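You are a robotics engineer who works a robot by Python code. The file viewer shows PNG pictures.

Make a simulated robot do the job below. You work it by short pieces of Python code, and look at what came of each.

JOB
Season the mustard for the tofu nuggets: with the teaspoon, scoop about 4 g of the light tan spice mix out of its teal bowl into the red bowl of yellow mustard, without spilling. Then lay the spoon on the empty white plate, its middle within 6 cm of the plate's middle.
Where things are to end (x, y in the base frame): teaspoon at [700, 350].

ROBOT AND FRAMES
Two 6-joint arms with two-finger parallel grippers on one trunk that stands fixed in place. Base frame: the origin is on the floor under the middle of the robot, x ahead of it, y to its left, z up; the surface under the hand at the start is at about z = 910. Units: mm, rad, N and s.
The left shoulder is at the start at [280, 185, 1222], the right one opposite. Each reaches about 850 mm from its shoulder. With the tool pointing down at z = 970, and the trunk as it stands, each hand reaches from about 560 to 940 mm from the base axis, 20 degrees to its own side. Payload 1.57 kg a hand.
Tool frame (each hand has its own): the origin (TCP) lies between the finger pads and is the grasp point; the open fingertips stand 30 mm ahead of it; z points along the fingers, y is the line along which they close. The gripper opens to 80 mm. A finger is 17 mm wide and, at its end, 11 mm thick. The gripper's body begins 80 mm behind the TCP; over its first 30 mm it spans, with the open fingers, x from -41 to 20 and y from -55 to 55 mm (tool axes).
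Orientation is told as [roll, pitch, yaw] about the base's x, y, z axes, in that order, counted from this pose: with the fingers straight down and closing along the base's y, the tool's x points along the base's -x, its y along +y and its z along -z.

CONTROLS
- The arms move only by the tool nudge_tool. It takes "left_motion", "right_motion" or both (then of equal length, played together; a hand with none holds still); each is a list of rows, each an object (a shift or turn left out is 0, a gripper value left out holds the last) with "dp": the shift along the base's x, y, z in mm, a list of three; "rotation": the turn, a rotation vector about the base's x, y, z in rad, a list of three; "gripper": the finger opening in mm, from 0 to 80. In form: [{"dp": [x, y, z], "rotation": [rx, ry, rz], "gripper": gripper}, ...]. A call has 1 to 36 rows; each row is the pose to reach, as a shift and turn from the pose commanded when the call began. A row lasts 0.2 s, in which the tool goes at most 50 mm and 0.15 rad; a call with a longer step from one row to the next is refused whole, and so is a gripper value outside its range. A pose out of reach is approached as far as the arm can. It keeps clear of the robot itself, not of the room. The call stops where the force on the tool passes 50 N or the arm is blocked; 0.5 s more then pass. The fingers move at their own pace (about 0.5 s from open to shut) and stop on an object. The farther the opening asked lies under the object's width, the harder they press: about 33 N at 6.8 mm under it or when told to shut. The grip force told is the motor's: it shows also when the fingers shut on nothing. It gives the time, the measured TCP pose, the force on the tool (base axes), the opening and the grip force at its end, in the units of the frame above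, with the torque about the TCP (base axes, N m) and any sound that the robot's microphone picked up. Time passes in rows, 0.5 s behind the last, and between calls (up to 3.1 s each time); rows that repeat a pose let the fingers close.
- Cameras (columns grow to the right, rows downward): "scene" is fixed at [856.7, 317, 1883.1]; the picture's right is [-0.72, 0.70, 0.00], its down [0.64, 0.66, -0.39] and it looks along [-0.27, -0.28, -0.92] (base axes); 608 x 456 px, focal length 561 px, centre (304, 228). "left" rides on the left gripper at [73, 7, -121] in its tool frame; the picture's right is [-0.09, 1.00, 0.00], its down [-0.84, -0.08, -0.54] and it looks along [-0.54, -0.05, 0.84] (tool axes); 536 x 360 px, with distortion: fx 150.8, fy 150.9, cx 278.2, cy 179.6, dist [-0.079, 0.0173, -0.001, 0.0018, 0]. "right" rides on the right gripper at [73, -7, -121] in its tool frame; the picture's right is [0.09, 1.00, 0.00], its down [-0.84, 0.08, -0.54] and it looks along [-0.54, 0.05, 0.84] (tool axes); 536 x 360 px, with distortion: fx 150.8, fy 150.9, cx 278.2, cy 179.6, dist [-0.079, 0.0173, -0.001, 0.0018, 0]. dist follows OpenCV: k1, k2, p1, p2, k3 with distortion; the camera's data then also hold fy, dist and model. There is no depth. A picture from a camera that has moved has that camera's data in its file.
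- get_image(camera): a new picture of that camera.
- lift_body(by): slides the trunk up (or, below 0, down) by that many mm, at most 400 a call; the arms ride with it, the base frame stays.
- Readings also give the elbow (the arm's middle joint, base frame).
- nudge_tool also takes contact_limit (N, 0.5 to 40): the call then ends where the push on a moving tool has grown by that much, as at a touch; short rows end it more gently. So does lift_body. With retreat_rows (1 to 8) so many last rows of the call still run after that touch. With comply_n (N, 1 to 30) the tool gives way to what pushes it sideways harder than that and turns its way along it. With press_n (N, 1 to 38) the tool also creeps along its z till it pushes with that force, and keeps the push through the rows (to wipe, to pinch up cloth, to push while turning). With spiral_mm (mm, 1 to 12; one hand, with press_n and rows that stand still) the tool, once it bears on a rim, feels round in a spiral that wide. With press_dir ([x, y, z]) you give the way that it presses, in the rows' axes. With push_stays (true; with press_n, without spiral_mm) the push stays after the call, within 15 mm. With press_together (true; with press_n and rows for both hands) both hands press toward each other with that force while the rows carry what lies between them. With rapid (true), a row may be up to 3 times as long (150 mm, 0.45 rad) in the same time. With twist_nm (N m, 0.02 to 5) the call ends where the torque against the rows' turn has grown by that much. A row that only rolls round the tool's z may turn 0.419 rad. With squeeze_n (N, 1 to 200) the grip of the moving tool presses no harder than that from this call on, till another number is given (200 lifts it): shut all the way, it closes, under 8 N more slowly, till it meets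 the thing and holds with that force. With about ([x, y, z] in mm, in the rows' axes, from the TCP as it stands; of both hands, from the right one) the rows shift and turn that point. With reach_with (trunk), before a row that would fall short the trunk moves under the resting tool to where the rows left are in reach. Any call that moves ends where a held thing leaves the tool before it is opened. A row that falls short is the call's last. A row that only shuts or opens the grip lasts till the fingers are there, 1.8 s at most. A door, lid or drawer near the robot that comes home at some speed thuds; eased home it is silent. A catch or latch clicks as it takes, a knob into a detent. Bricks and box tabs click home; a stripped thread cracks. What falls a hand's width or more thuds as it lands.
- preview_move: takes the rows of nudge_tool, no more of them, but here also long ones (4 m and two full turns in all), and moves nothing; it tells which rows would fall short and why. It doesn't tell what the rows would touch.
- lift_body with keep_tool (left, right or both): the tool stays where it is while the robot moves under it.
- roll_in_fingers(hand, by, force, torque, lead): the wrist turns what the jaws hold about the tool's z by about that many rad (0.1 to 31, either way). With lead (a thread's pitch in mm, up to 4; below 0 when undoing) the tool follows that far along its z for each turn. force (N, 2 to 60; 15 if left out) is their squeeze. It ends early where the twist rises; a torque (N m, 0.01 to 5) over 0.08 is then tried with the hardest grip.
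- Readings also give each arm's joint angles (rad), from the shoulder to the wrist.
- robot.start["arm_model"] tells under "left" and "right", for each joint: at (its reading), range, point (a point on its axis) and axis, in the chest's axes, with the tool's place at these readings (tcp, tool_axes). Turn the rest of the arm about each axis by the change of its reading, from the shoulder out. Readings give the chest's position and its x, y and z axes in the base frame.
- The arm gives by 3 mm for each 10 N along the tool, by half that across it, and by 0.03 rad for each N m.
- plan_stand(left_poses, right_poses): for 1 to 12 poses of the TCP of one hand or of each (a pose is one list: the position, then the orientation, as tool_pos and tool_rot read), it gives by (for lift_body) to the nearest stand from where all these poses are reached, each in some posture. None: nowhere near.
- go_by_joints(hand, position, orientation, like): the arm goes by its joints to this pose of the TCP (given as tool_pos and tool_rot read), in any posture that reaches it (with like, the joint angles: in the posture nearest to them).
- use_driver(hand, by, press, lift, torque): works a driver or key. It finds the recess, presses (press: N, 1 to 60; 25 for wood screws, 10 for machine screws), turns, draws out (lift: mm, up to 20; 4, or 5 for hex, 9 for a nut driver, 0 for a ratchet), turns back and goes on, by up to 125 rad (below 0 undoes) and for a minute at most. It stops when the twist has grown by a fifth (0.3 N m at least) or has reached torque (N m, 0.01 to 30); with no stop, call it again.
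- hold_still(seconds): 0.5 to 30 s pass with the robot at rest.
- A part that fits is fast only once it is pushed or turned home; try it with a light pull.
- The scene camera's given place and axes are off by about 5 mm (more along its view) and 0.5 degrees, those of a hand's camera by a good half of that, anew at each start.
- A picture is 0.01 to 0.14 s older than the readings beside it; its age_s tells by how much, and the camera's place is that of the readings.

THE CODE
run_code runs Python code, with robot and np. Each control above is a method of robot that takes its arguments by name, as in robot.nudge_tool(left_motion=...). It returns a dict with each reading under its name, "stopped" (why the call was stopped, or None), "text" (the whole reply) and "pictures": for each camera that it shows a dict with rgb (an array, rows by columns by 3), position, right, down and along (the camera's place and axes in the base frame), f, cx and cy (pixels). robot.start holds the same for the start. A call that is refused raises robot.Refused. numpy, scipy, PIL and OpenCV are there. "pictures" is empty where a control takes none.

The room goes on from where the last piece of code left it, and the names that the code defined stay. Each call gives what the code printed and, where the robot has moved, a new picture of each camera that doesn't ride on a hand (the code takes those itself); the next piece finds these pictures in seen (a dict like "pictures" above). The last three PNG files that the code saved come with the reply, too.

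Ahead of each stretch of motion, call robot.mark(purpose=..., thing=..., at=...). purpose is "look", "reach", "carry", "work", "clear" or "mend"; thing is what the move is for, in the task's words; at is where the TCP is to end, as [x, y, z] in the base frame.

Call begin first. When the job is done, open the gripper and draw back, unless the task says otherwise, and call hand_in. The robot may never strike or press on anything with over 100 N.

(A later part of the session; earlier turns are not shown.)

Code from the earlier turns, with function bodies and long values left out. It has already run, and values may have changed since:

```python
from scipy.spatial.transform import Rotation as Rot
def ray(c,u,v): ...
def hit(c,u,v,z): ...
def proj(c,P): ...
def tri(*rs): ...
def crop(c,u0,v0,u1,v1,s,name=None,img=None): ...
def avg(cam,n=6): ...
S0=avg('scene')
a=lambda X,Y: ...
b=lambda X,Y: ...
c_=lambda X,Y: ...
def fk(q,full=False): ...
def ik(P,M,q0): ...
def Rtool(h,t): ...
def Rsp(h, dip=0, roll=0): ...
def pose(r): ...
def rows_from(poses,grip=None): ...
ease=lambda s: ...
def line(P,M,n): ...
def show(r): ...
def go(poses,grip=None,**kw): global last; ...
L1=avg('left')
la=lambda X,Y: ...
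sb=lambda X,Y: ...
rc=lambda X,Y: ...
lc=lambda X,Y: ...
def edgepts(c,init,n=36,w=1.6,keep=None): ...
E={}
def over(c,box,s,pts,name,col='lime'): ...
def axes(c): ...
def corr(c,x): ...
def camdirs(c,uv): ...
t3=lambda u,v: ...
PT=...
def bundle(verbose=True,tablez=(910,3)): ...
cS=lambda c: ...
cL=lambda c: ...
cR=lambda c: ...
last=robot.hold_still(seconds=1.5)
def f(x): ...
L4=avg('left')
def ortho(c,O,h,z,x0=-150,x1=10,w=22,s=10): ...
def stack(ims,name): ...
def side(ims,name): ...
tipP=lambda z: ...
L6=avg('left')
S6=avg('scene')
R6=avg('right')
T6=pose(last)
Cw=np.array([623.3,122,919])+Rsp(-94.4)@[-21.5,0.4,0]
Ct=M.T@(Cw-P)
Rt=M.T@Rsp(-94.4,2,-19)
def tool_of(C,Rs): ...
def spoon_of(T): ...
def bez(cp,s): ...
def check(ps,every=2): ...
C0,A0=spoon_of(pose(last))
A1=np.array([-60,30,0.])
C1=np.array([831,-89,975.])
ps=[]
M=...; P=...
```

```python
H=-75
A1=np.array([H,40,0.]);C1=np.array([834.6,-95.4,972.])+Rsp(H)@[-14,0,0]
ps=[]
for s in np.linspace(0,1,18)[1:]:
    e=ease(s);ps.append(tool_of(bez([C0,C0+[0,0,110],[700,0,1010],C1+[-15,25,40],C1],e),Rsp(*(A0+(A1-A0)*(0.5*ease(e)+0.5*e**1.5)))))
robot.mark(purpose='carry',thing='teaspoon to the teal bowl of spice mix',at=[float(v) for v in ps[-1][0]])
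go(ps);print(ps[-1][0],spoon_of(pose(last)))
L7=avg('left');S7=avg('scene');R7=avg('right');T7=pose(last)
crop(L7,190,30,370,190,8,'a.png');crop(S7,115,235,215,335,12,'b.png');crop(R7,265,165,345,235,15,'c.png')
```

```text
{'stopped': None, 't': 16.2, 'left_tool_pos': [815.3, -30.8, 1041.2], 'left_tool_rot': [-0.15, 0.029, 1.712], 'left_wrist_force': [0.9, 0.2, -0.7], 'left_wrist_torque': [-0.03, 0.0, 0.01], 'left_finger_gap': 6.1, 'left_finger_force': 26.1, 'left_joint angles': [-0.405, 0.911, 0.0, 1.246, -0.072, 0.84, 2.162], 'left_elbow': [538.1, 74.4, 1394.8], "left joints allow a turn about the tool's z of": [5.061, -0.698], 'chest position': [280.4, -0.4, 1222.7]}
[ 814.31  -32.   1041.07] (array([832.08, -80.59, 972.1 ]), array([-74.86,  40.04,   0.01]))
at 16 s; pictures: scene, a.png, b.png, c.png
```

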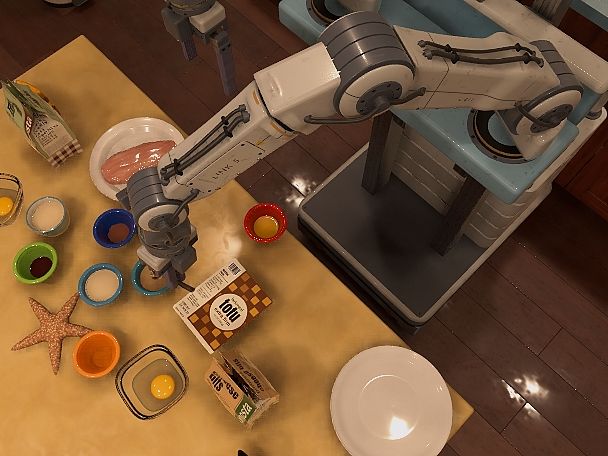

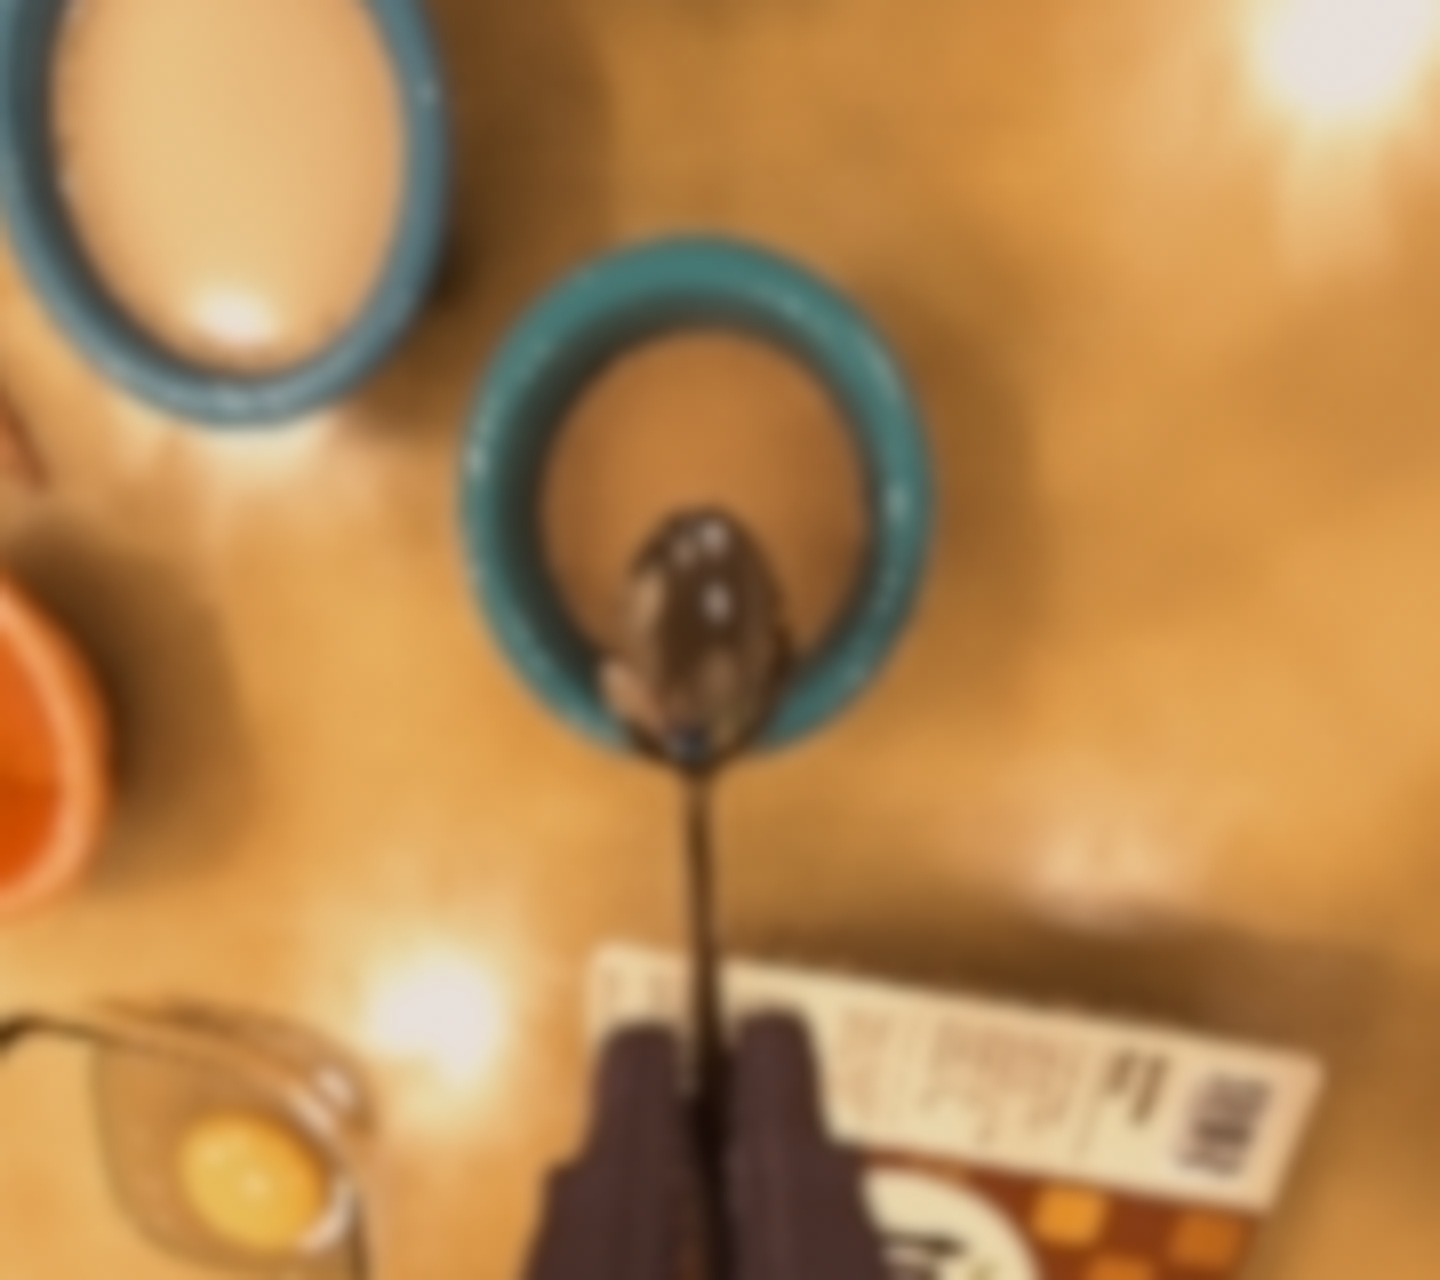

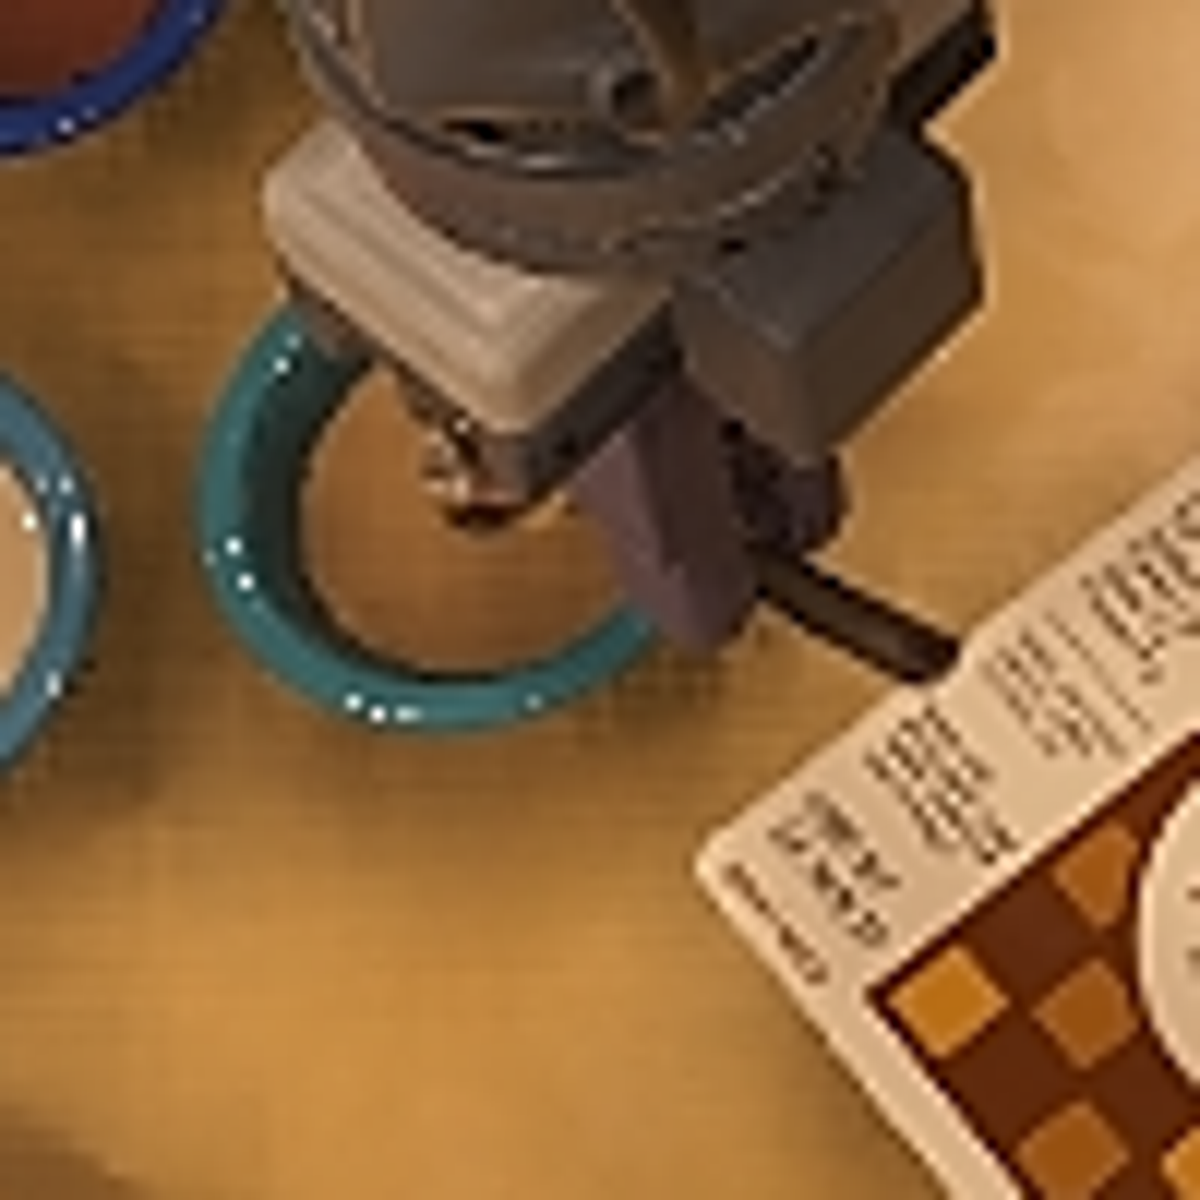

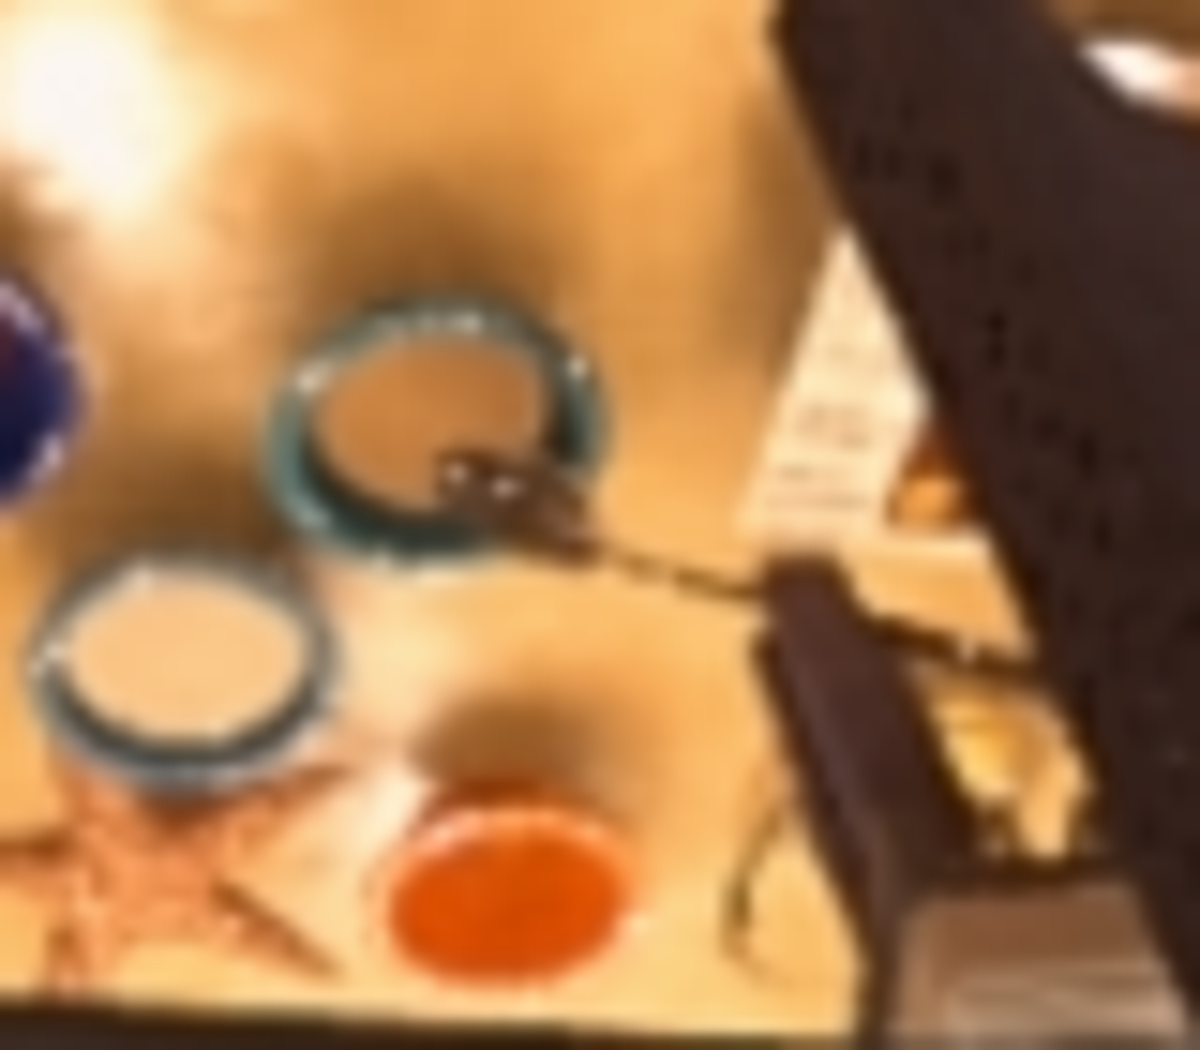

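```python
l7=lambda X_,Y:(190+X_/8,30+Y/8)
E['teal','L7']=(L7,edgepts(L7,[l7(*p) for p in [(459,500),(700,231),(937,510),(530,305),(860,300),(530,695),(870,690)]],keep=lambda p:p[1]<l7(0,735)[1]))
E['spice','L7']=(L7,edgepts(L7,[l7(*p) for p in [(541,505),(705,329),(869,510),(590,380),(820,380),(585,635),(825,640)]],keep=lambda p:p[1]<l7(0,640)[1]))
PT['tofuD'].append(('L',L7,l7(592,938)));PT['tofuA'].append(('L',L7,l7(1330,1060)))
PT['tip']+= [('L',L4,(190+602/7,60+184/7))];PT['bowlc']+=[('L',L4,(190+597/7,60+291/7))]
X=bundle(tablez=(910.3,1))
th=np.linspace(0,2*np.pi,24,endpoint=False)
SPM=np.vstack([np.c_[22*np.cos(th),14.2*np.sin(th),0*th],[[-30,0,2],[-38,0,2],[-48,0,0],[-58,0,-2],[-78,0,-6.5],[-98,0,-10],[-118,0,-12]]])
def spw(T,pts=None):
    P,M=T;return P+M@Ct+(SPM if pts is None else np.array(pts))@(M@Rt).T
over(L7,(230,70,330,190),10,proj(cL(L7),spw(T7)),'a.png');over(S7,(115,235,215,335),9,proj(cS(S7),spw(T7)),'b.png');over(R7,(265,165,345,235),15,proj(cR(R7),spw(T7)),'c.png')
```

```text
res tip R [ 0.26 -1.56]
  ft S [-0.34 -0.4 ]
  ft S [-0.08 -0.48]
  ft R [-0.71 -0.54]
  ft R [-0.69 -0.2 ]
  ft L [0.15 0.57]
  ft L [-0.4   0.72]
  edge teal S -0.05 0.43
  edge red S -0.11 0.64
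  edge teal R -0.26 0.59
  edge red R 0.0 0.46
  edge teal L 0.02 0.18
  edge red L 0.13 0.2
  edge spice S 0.0 0.43
  edge spice R -0.01 0.3
  edge spice L -0.0 0.1
  edge must S -0.12 0.51
  edge must R 0.1 0.28
  edge must L 0.16 0.12
  edge teal L7 0.12 0.26
  edge spice L7 0.04 0.41
cams [[-0.5   1.6  -9.44 -0.21 -7.24  0.73]
 [-0.07 -0.47 -3.85  4.69 -6.01 -1.88]
 [-2.57  2.63  2.35 -7.39  2.19 -3.07]]
teal [836.93 -96.54 944.84  36.03] [0.62 0.91 1.09 0.23] red [626.73 -32.63 943.88  35.6 ] spice [933.43  27.84] must [923.12  23.49] f [5.9  7.34]
tofuA [714.01 -18.05 951.83] [0.7  0.98 0.98]
tofuB [719.26  89.66 951.47] [0.73 0.94 1.04]
tofuC [854.25  84.01 951.58] [0.85 0.98 1.07]
tofuD [850.33 -26.16 951.81] [0.76 0.99 0.99]
sq1 [727.67  81.36 951.62] [0.71 0.94 1.04]
sq2 [752.7   21.92 951.54] [0.78 1.05 1.05]
sq3 [726.39  52.01 951.6 ] [0.74 1.01 1.06]
sq4 [741.17  65.97 951.59] [0.72 0.95 1.03]
corner [600.63 448.11 910.34] [1.09 1.24 0.92]
corner2 [ 601.48 -670.22  910.43] [1.95 3.09 0.97]
tip0 [669.9   59.89 920.13] [0.92 1.09 2.03]
end0 [669.38 199.93 912.93] [0.88 1.   2.  ]
neck0 [669.37 105.42 921.81] [0.95 1.1  2.22]
tip [622.56 120.68 918.74] [0.68 1.03 1.52]
bowlc [625.4  143.58 919.72] [0.65 0.98 1.56]
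at 16 s; pictures: a.png, b.png, c.png
```

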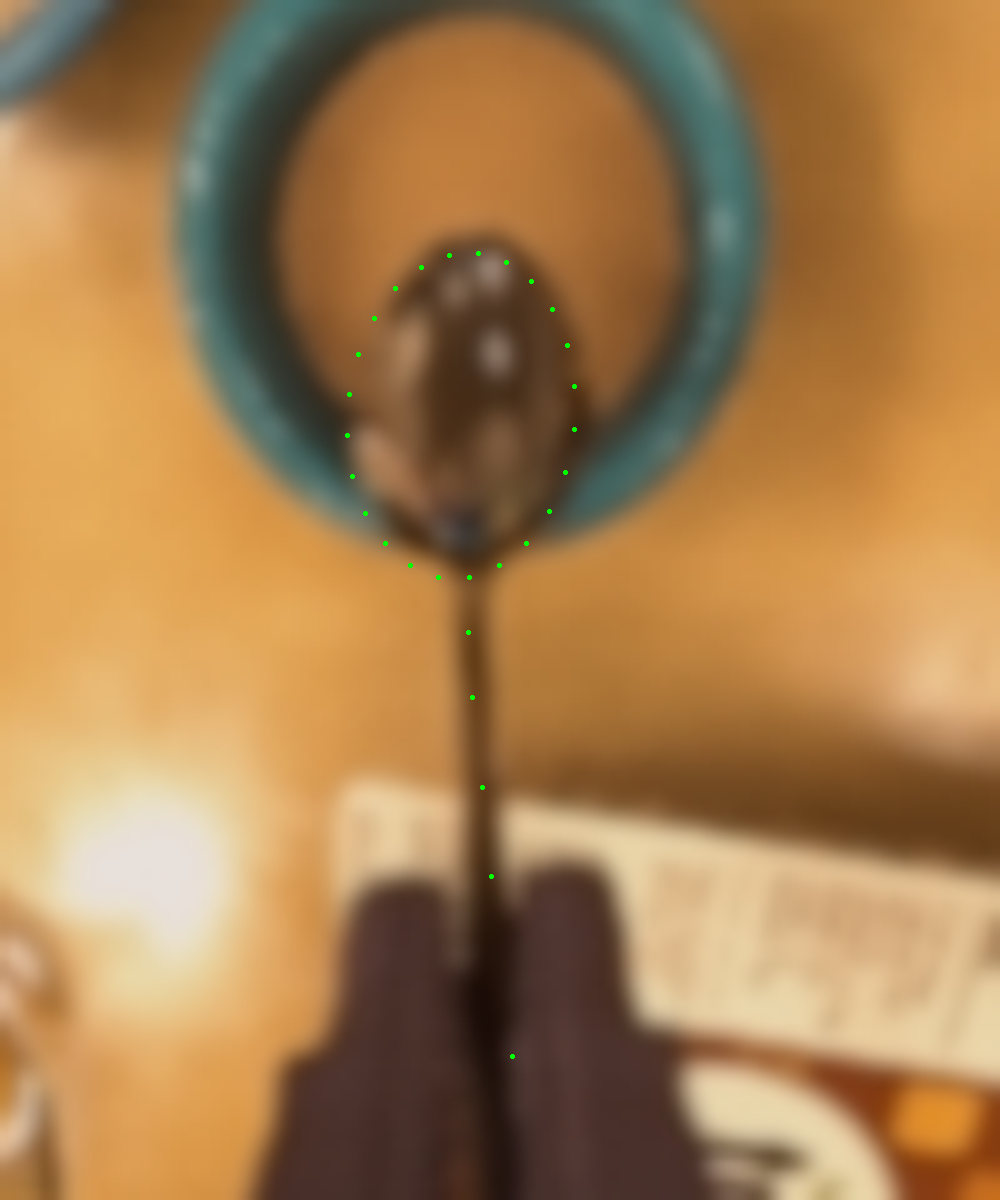

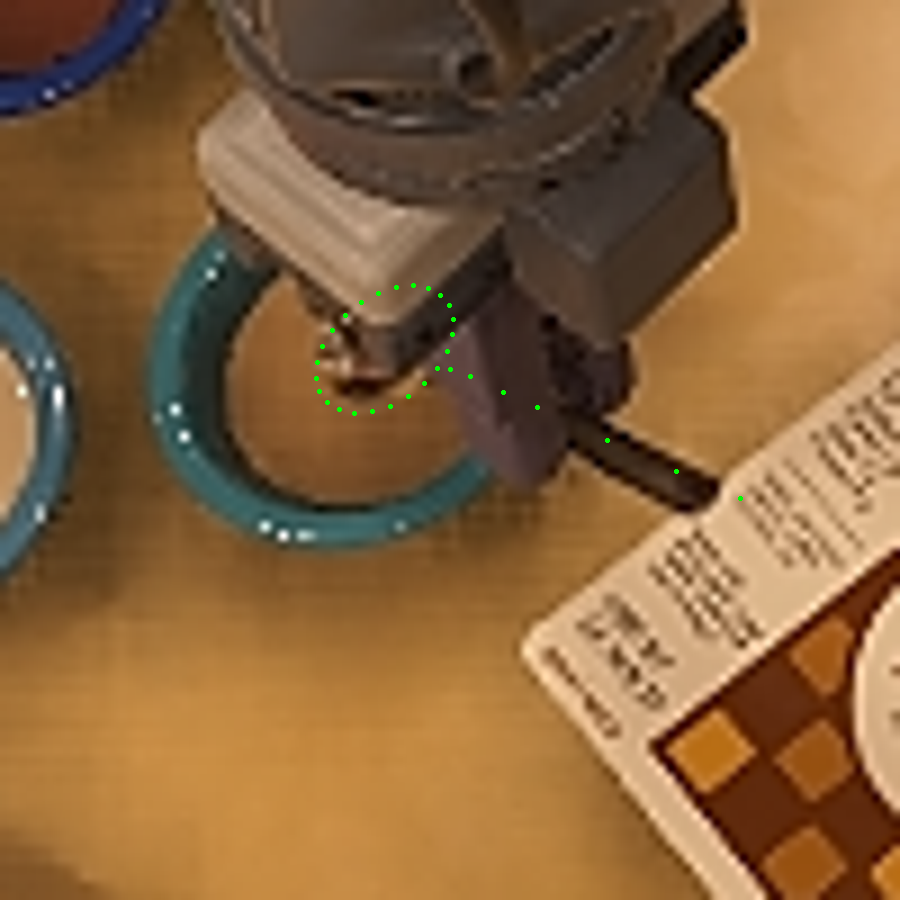

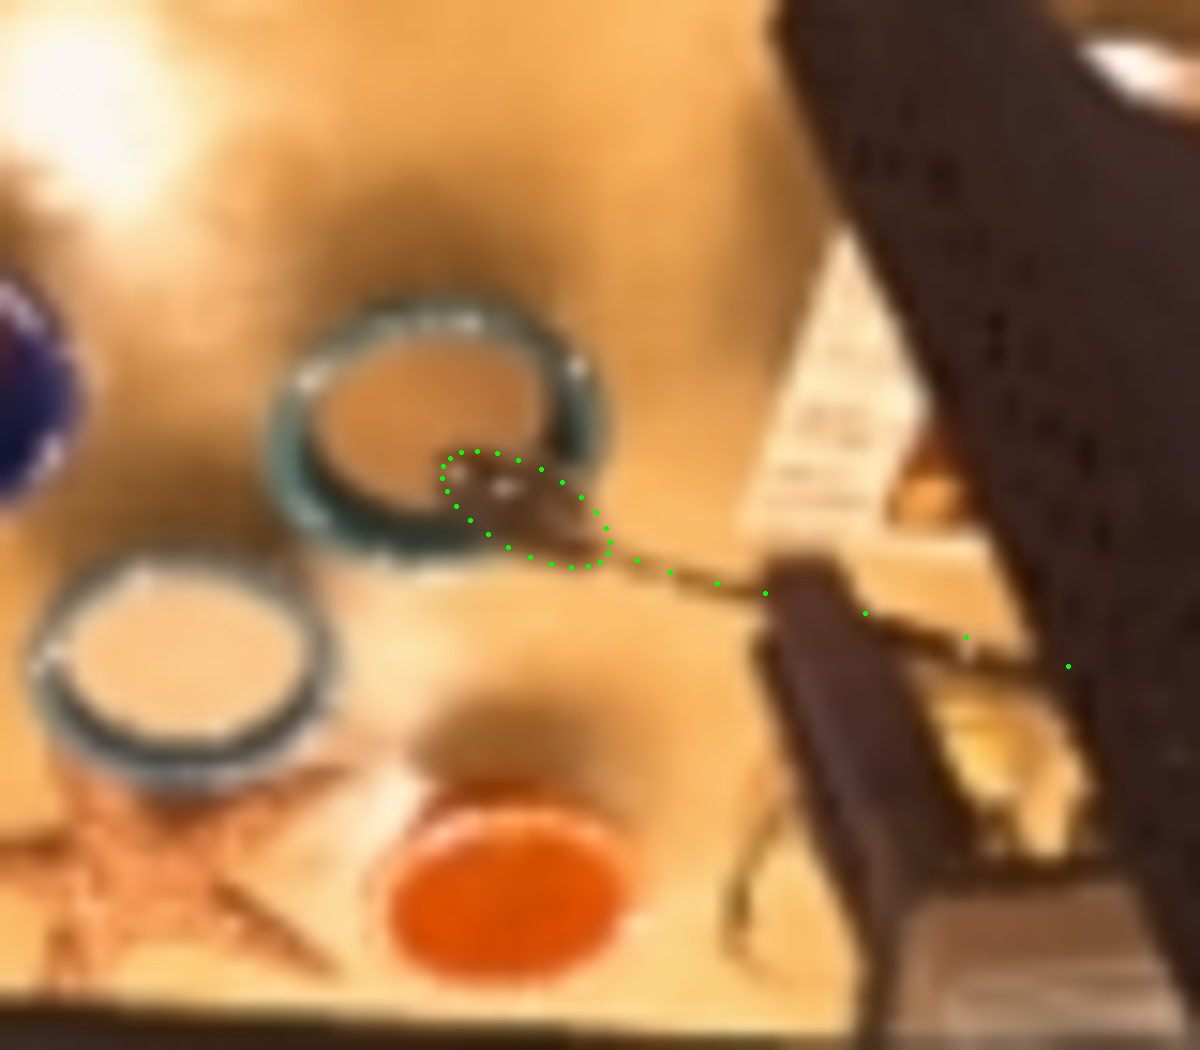

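```python
from scipy.interpolate import PchipInterpolator
from scipy.spatial import cKDTree
Ct=Ct+Rt@[1.8,-0.3,0];Rt=Rt@Rsp(-1.0,0,0)
TEAL=np.array([836.7,-96.3,0]);RED=np.array([626.6,-32.2,0])
prof=[(0,914.5),(15,914.5),(19,916),(21.5,919),(23.5,923.3),(27.8,933.4),(31.5,944),(33,947),(36,948),(38.3,947),(39.2,944.8)]
prof=np.vstack([np.linspace(p,q,30) for p,q in zip(prof,prof[1:])]);kd=cKDTree(prof)
shell=np.array([[22*r*np.cos(t),14.2*r*np.sin(t),-8.5*(1-r*r)**.75-0.5] for r in np.linspace(0,1,9) for t in th])
hx=np.arange(-22,-119,-2.);hz=np.interp(-hx,[22,30,38,48,58,78,98,118],[0,1.5,2,0,-2,-6.5,-10,-12])-1.5
body=np.vstack([shell,np.c_[hx,0*hx,hz],[[-71,y,-12] for y in(-14,0,14)]])
def tip_pose(u,z,dip,h=None,ctr=None):
    h=H if h is None else h;ctr=TEAL if ctr is None else ctr
    Rs=Rsp(h,dip,0);return ctr+Rsp(h)@[u,0,z]-Rs@[22,0,0],Rs
def clear(C,Rs,ctr=None):
    W=C+body@Rs.T-(TEAL if ctr is None else ctr);d,i=kd.query(np.c_[np.hypot(W[:,0],W[:,1]),W[:,2]]);j=d.argmin();return round(d[j],1),body[j].round(),prof[i[j]].round()
C0,A0=spoon_of(pose(last));tp=Rsp(H).T@(C0+Rsp(*A0)@[22,0,0]-TEAL);print(tp,A0)
KEY=np.array([[0,tp[0],tp[2],A0[1]],[4,-8,938,52],[7,-5,923,52],[9,2,919.5,46],[12,14,920,37],[15,20,924.5,28],[18,23.5,932,20],[21,26,942,12],[24,26,957,4],[27,23,972,0]])
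def scoop_path(KEY):
    f=PchipInterpolator(KEY[:,0],KEY[:,1:]);return [tip_pose(*f(i)) for i in range(1,int(KEY[-1,0])+1)]
sp=scoop_path(KEY)
for i,s in enumerate(sp): print(i+1,clear(*s),'end z',(s[0]+s[1]@[-118,0,-13]).round(),(s[0]+s[1]@[-71,0,-12]).round())
ps=[tool_of(*s) for s in sp];check(ps,3)
print(robot.preview_move(left_motion=rows_from(ps))['text'])
```

```text
[  1.85  -1.04 956.79] [-76.16  40.03  -0.83]
1 (np.float64(16.5), array([ 3.,  0., -9.]), array([ 33., 947.])) end z [ 808.   11. 1041.] [ 817.  -22. 1009.]
2 (np.float64(12.2), array([ 3.,  0., -9.]), array([ 33., 947.])) end z [ 809.    8. 1044.] [ 817.  -23. 1009.]
3 (np.float64(8.4), array([ 2.,  1., -9.]), array([ 33., 947.])) end z [ 809.    6. 1043.] [ 817.  -24. 1008.]
4 (np.float64(5.2), array([ 0.,  0., -9.]), array([ 33., 947.])) end z [ 810.    5. 1040.] [ 817.  -24. 1004.]
5 (np.float64(2.5), array([-5.,  2., -9.]), array([ 33., 947.])) end z [ 810.    4. 1035.] [817. -25. 998.]
6 (np.float64(0.8), array([-8.,  0., -8.]), array([ 32., 945.])) end z [ 810.    3. 1029.] [818. -26. 993.]
7 (np.float64(0.6), array([-11.,   0.,  -7.]), array([ 32., 944.])) end z [ 810.    2. 1025.] [818. -27. 989.]
8 (np.float64(1.4), array([-14.,   0.,  -6.]), array([ 31., 943.])) end z [ 810.    3. 1019.] [818. -27. 984.]
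9 (np.float64(2.8), array([-14.,   0.,  -6.]), array([ 30., 940.])) end z [ 810.    5. 1011.] [818. -27. 978.]
10 (np.float64(4.5), array([19.,  0., -3.]), array([  2., 914.])) end z [ 810.    5. 1006.] [819. -29. 974.]
11 (np.float64(4.4), array([19.,  0., -3.]), array([  6., 914.])) end z [ 810.    5. 1000.] [819. -30. 970.]
12 (np.float64(4.5), array([19.,  0., -3.]), array([ 10., 914.])) end z [809.   6. 994.] [819. -31. 966.]
13 (np.float64(5.1), array([22.,  0., -0.]), array([ 20., 917.])) end z [809.   7. 988.] [819. -31. 963.]
14 (np.float64(4.4), array([22.,  0., -0.]), array([ 22., 920.])) end z [809.   8. 983.] [819. -31. 960.]
15 (np.float64(3.7), array([22.,  0., -0.]), array([ 23., 923.])) end z [808.  10. 979.] [819. -31. 958.]
16 (np.float64(3.3), array([22.,  0., -0.]), array([ 24., 925.])) end z [808.  11. 975.] [819. -31. 955.]
17 (np.float64(3.2), array([22.,  0., -0.]), array([ 25., 927.])) end z [808.  12. 971.] [819. -31. 954.]
18 (np.float64(3.4), array([22.,  0., -0.]), array([ 26., 930.])) end z [808.  12. 968.] [819. -31. 953.]
19 (np.float64(3.5), array([22.,  0., -0.]), array([ 28., 933.])) end z [807.  13. 964.] [819. -31. 951.]
20 (np.float64(3.7), array([22.,  0., -0.]), array([ 29., 937.])) end z [807.  13. 961.] [819. -31. 950.]
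21 (np.float64(4.5), array([22.,  0., -0.]), array([ 30., 940.])) end z [807.  13. 958.] [819. -31. 950.]
22 (np.float64(5.9), array([22.,  0., -0.]), array([ 32., 944.])) end z [807.  14. 956.] [819. -31. 949.]
23 (np.float64(8.3), array([22.,  0., -0.]), array([ 33., 947.])) end z [807.  14. 954.] [819. -31. 950.]
24 (np.float64(11.8), array([22.,  0., -0.]), array([ 33., 947.])) end z [807.  14. 954.] [819. -31. 952.]
25 (np.float64(15.6), array([19.,  0., -3.]), array([ 33., 947.])) end z [807.  15. 955.] [819. -31. 954.]
26 (np.float64(20.1), array([-42.,  -0.,  -0.]), array([ 36., 948.])) end z [807.  16. 956.] [819. -30. 957.]
27 (np.float64(24.2), array([-42.,  -0.,  -0.]), array([ 36., 948.])) end z [806.  17. 959.] [819. -29. 960.]
0 [-0.44  0.95  0.    1.17 -0.16  0.93  2.24] e 0.0 dq 0.09 step 3.0 0.08 tips [ 820.  -32. 1012.] body [ 802.  -41. 1136.] wrist [ 783.  -50. 1264.] cam [ 802. -116. 1157.]
3 [-0.48  1.05  0.    0.99 -0.25  1.11  2.31] e 0.0 dq 0.02 step 4.0 0.017 tips [ 820.  -34. 1006.] body [ 807.  -58. 1128.] wrist [ 792.  -84. 1254.] cam [ 808. -135. 1139.]
6 [-0.49  1.08  0.    0.98 -0.26  1.09  2.32] e 0.0 dq 0.01 step 4.2 0.0 tips [821. -37. 991.] body [ 807.  -61. 1113.] wrist [ 793.  -87. 1239.] cam [ 808. -138. 1124.]
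9 [-0.44  1.01  0.    1.18 -0.14  0.84  2.24] e 0.0 dq 0.07 step 3.3 0.052 tips [821. -38. 978.] body [ 803.  -44. 1101.] wrist [ 783.  -50. 1230.] cam [ 803. -118. 1124.]
12 [-0.38  0.96  0.    1.33  0.04  0.63  2.08] e 0.0 dq 0.07 step 3.7 0.053 tips [822. -40. 968.] body [ 798.  -27. 1090.] wrist [ 774.  -14. 1217.] cam [ 797.  -97. 1124.]
15 [-0.32  0.93  0.    1.46  0.36  0.48  1.77] e 0.0 dq 0.12 step 2.7 0.048 tips [822. -39. 962.] body [ 793.   -8. 1080.] wrist [ 764.   24. 1202.] cam [ 791.  -72. 1123.]
18 [-0.26  0.92  0.    1.55  0.79  0.41  1.33] e 0.0 dq 0.16 step 2.1 0.047 tips [821. -38. 959.] body [ 789.    8. 1070.] wrist [ 755.   56. 1186.] cam [ 785.  -50. 1122.]
21 [-0.21  0.93  0.    1.62  1.25  0.45  0.85] e 0.0 dq 0.15 step 2.0 0.05 tips [821. -37. 958.] body [ 785.   24. 1061.] wrist [ 747.   87. 1168.] cam [ 778.  -26. 1120.]
24 [-0.16  0.94  0.    1.66  1.5   0.55  0.59] e 0.0 dq 0.05 step 2.2 0.029 tips [821. -36. 963.] body [ 781.   36. 1057.] wrist [ 740.  112. 1155.] cam [ 773.   -7. 1121.]
26 [-0.14  0.93  0.    1.68  1.55  0.59  0.53] e 0.0 dq 0.02 step 3.7 0.016 tips [820. -33. 969.] body [ 780.   43. 1060.] wrist [ 737.  121. 1155.] cam [ 771.    2. 1126.]
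every row is in reach
at 16 s; pictures: scene
```

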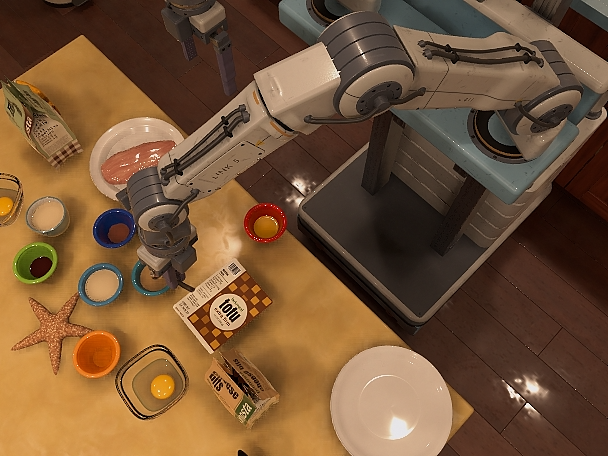

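```python
KEY=np.array([[0,tp[0],tp[2],A0[1]],[4,-4,938,52],[7,-0.5,923.5,51],[9,5,919.5,45],[12,14.5,920,37],[15,20,924.5,29],[18,23.2,932,22],[21,25.5,943,15],[24,26,960,7],[28,23,982,0]])
sp=scoop_path(KEY)
print([float(clear(*s)[0]) for s in sp]);print([round((s[0]+s[1]@[-118,0,-13])[2]) for s in sp])
ps=[tool_of(*s) for s in sp]
robot.mark(purpose='work',thing='scoop the spice mix from the teal bowl',at=[float(v) for v in ps[-1][0]])
go(ps[:13],contact_limit=4);print(ps[12][0],spoon_of(pose(last)),sp[12][0])
L8=avg('left');S8=avg('scene');R8=avg('right');T8=pose(last)
over(L8,(210,50,350,190),8,proj(cL(L8),spw(T8)),'a.png');over(S8,(115,235,215,335),9,proj(cS(S8),spw(T8)),'b.png');over(R8,(265,165,345,235),12,proj(cR(R8),spw(T8)),'c.png')
```

```text
[17.4, 14.2, 11.2, 8.4, 6.1, 4.7, 4.4, 4.5, 4.6, 4.4, 4.4, 4.5, 4.9, 4.3, 3.7, 3.4, 3.4, 3.7, 4.0, 4.4, 5.3, 6.9, 9.7, 14.2, 18.5, 23.5, 28.5, 33.7]
[1041, 1044, 1043, 1040, 1035, 1029, 1024, 1017, 1009, 1004, 999, 994, 989, 985, 981, 978, 975, 972, 970, 968, 967, 965, 964, 964, 965, 966, 967, 969]
{'stopped': None, 't': 19.4, 'left_tool_pos': [816.0, -39.4, 997.0], 'left_tool_rot': [-0.172, 0.123, 1.718], 'left_wrist_force': [-1.0, 0.2, 0.0], 'left_wrist_torque': [0.01, 0.0, 0.0], 'left_finger_gap': 6.1, 'left_finger_force': 25.6, 'left_joint angles': [-0.391, 0.962, 0.0, 1.319, 0.024, 0.649, 2.101], 'left_elbow': [547.6, 72.9, 1381.4], "left joints allow a turn about the tool's z of": [5.061, -0.873], 'chest position': [280.3, -0.5, 1222.7]}
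[816.39 -37.5  997.76] (array([835.65, -96.53, 932.25]), array([-75.2 ,  34.54,   0.03])) [836.31 -94.83 933.28]
at 29 s; pictures: scene, a.png, b.png, c.png
```

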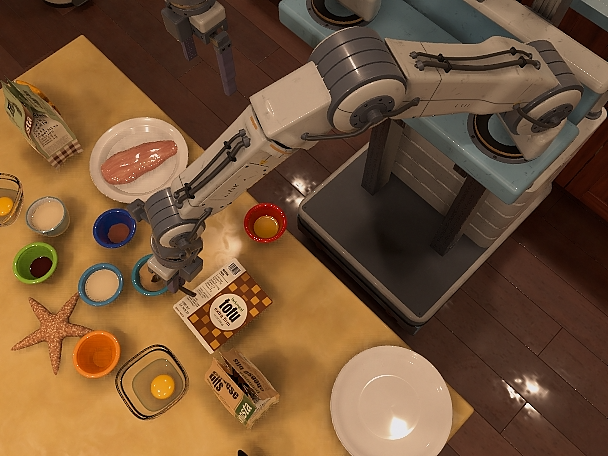

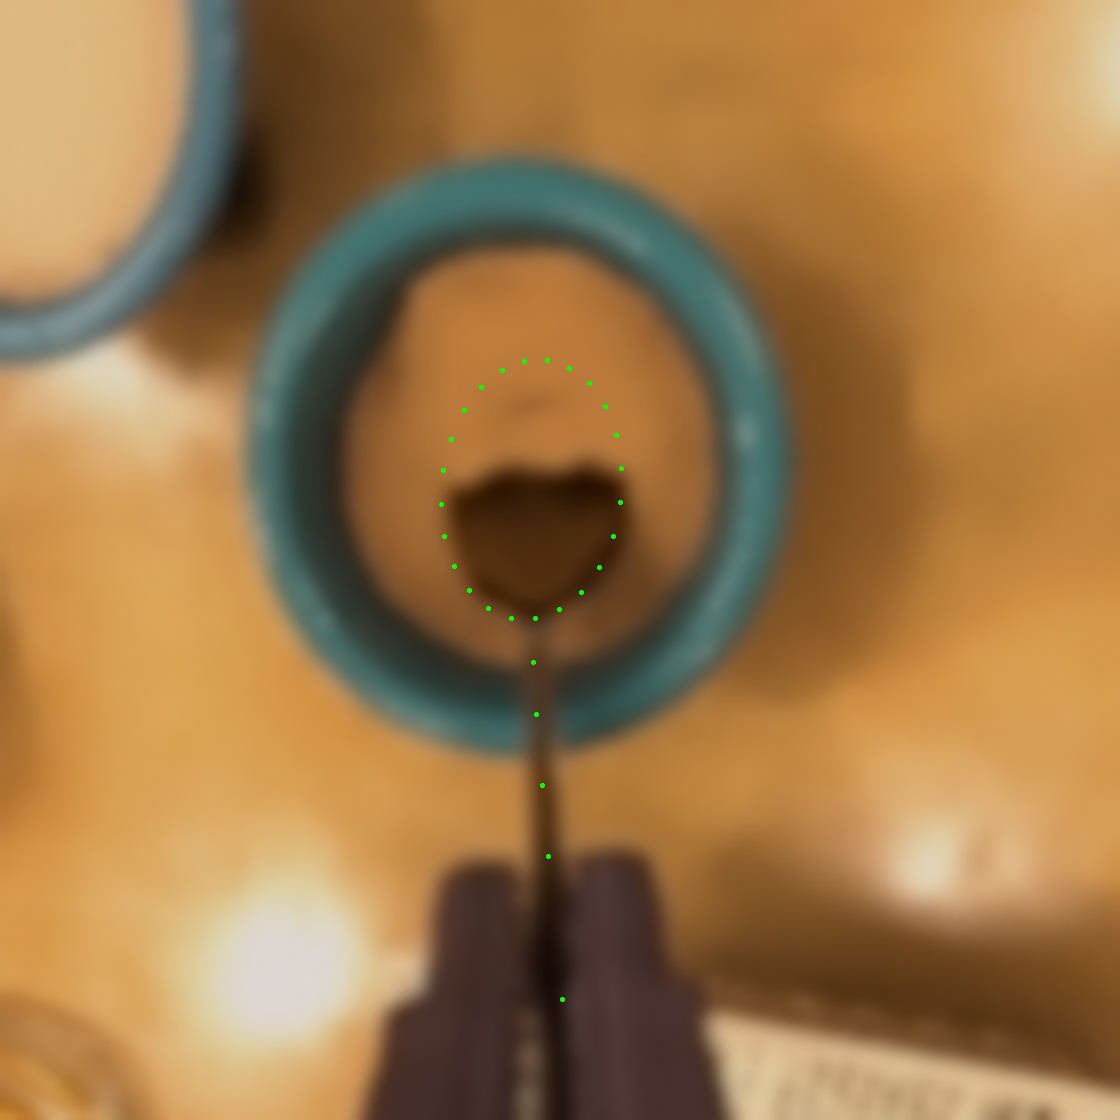

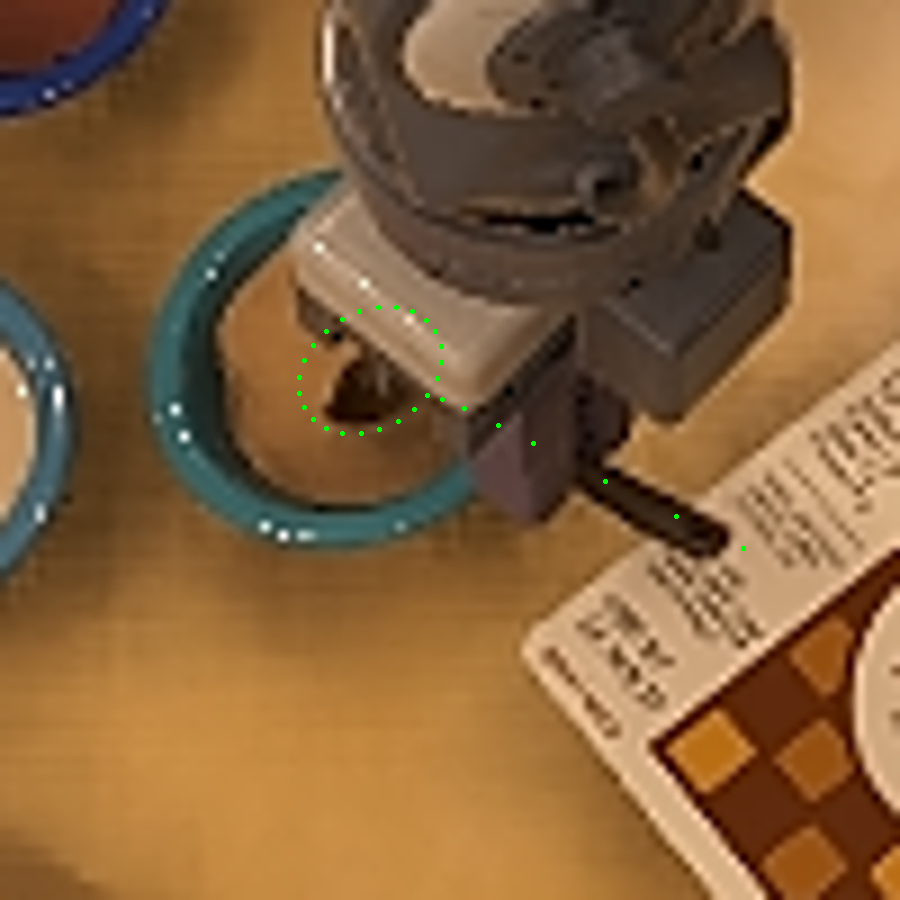

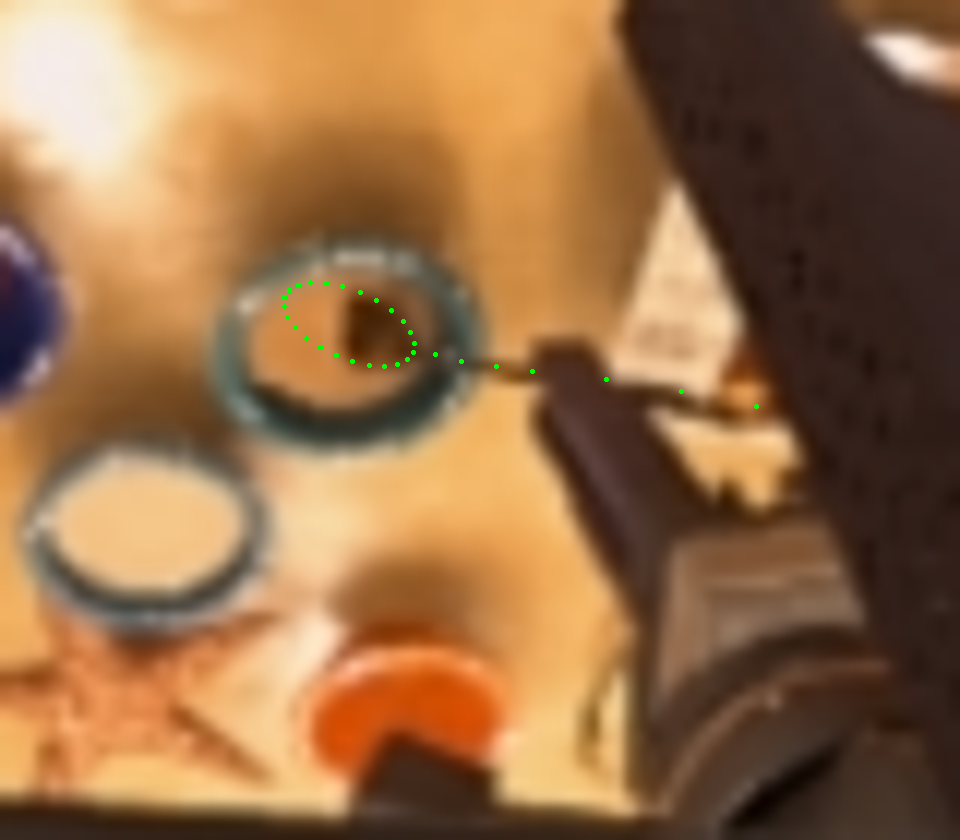

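```python
go(ps[13:],contact_limit=4);print(ps[-1][0],spoon_of(pose(last)),sp[-1][0])
L9=avg('left',4);S9=avg('scene',2);R9=avg('right',2);T9=pose(last)
crop(L9,210,50,350,190,8,'a.png');crop(S9,115,235,215,335,10,'b.png');crop(R9,265,165,345,235,12,'c.png')
```

```text
{'stopped': None, 't': 35.7, 'left_tool_pos': [809.9, -15.8, 1002.2], 'left_tool_rot': [-0.253, 0.722, 1.687], 'left_wrist_force': [0.7, 0.1, 1.0], 'left_wrist_torque': [-0.02, 0.02, 0.02], 'left_finger_gap': 6.1, 'left_finger_force': 25.8, 'left_joint angles': [-0.14, 0.908, 0.0, 1.689, 1.515, 0.588, 0.576], 'left_elbow': [560.4, 146.9, 1396.7], "left joints allow a turn about the tool's z of": [3.491, -2.443], 'chest position': [280.4, -0.4, 1222.7]}
[ 810.37  -15.   1001.17] (array([836.43, -98.09, 983.06]), array([-75.03,  -0.02,  -0.1 ])) [836.96 -97.27 982.  ]
at 36 s; pictures: scene, a.png, b.png, c.png
```

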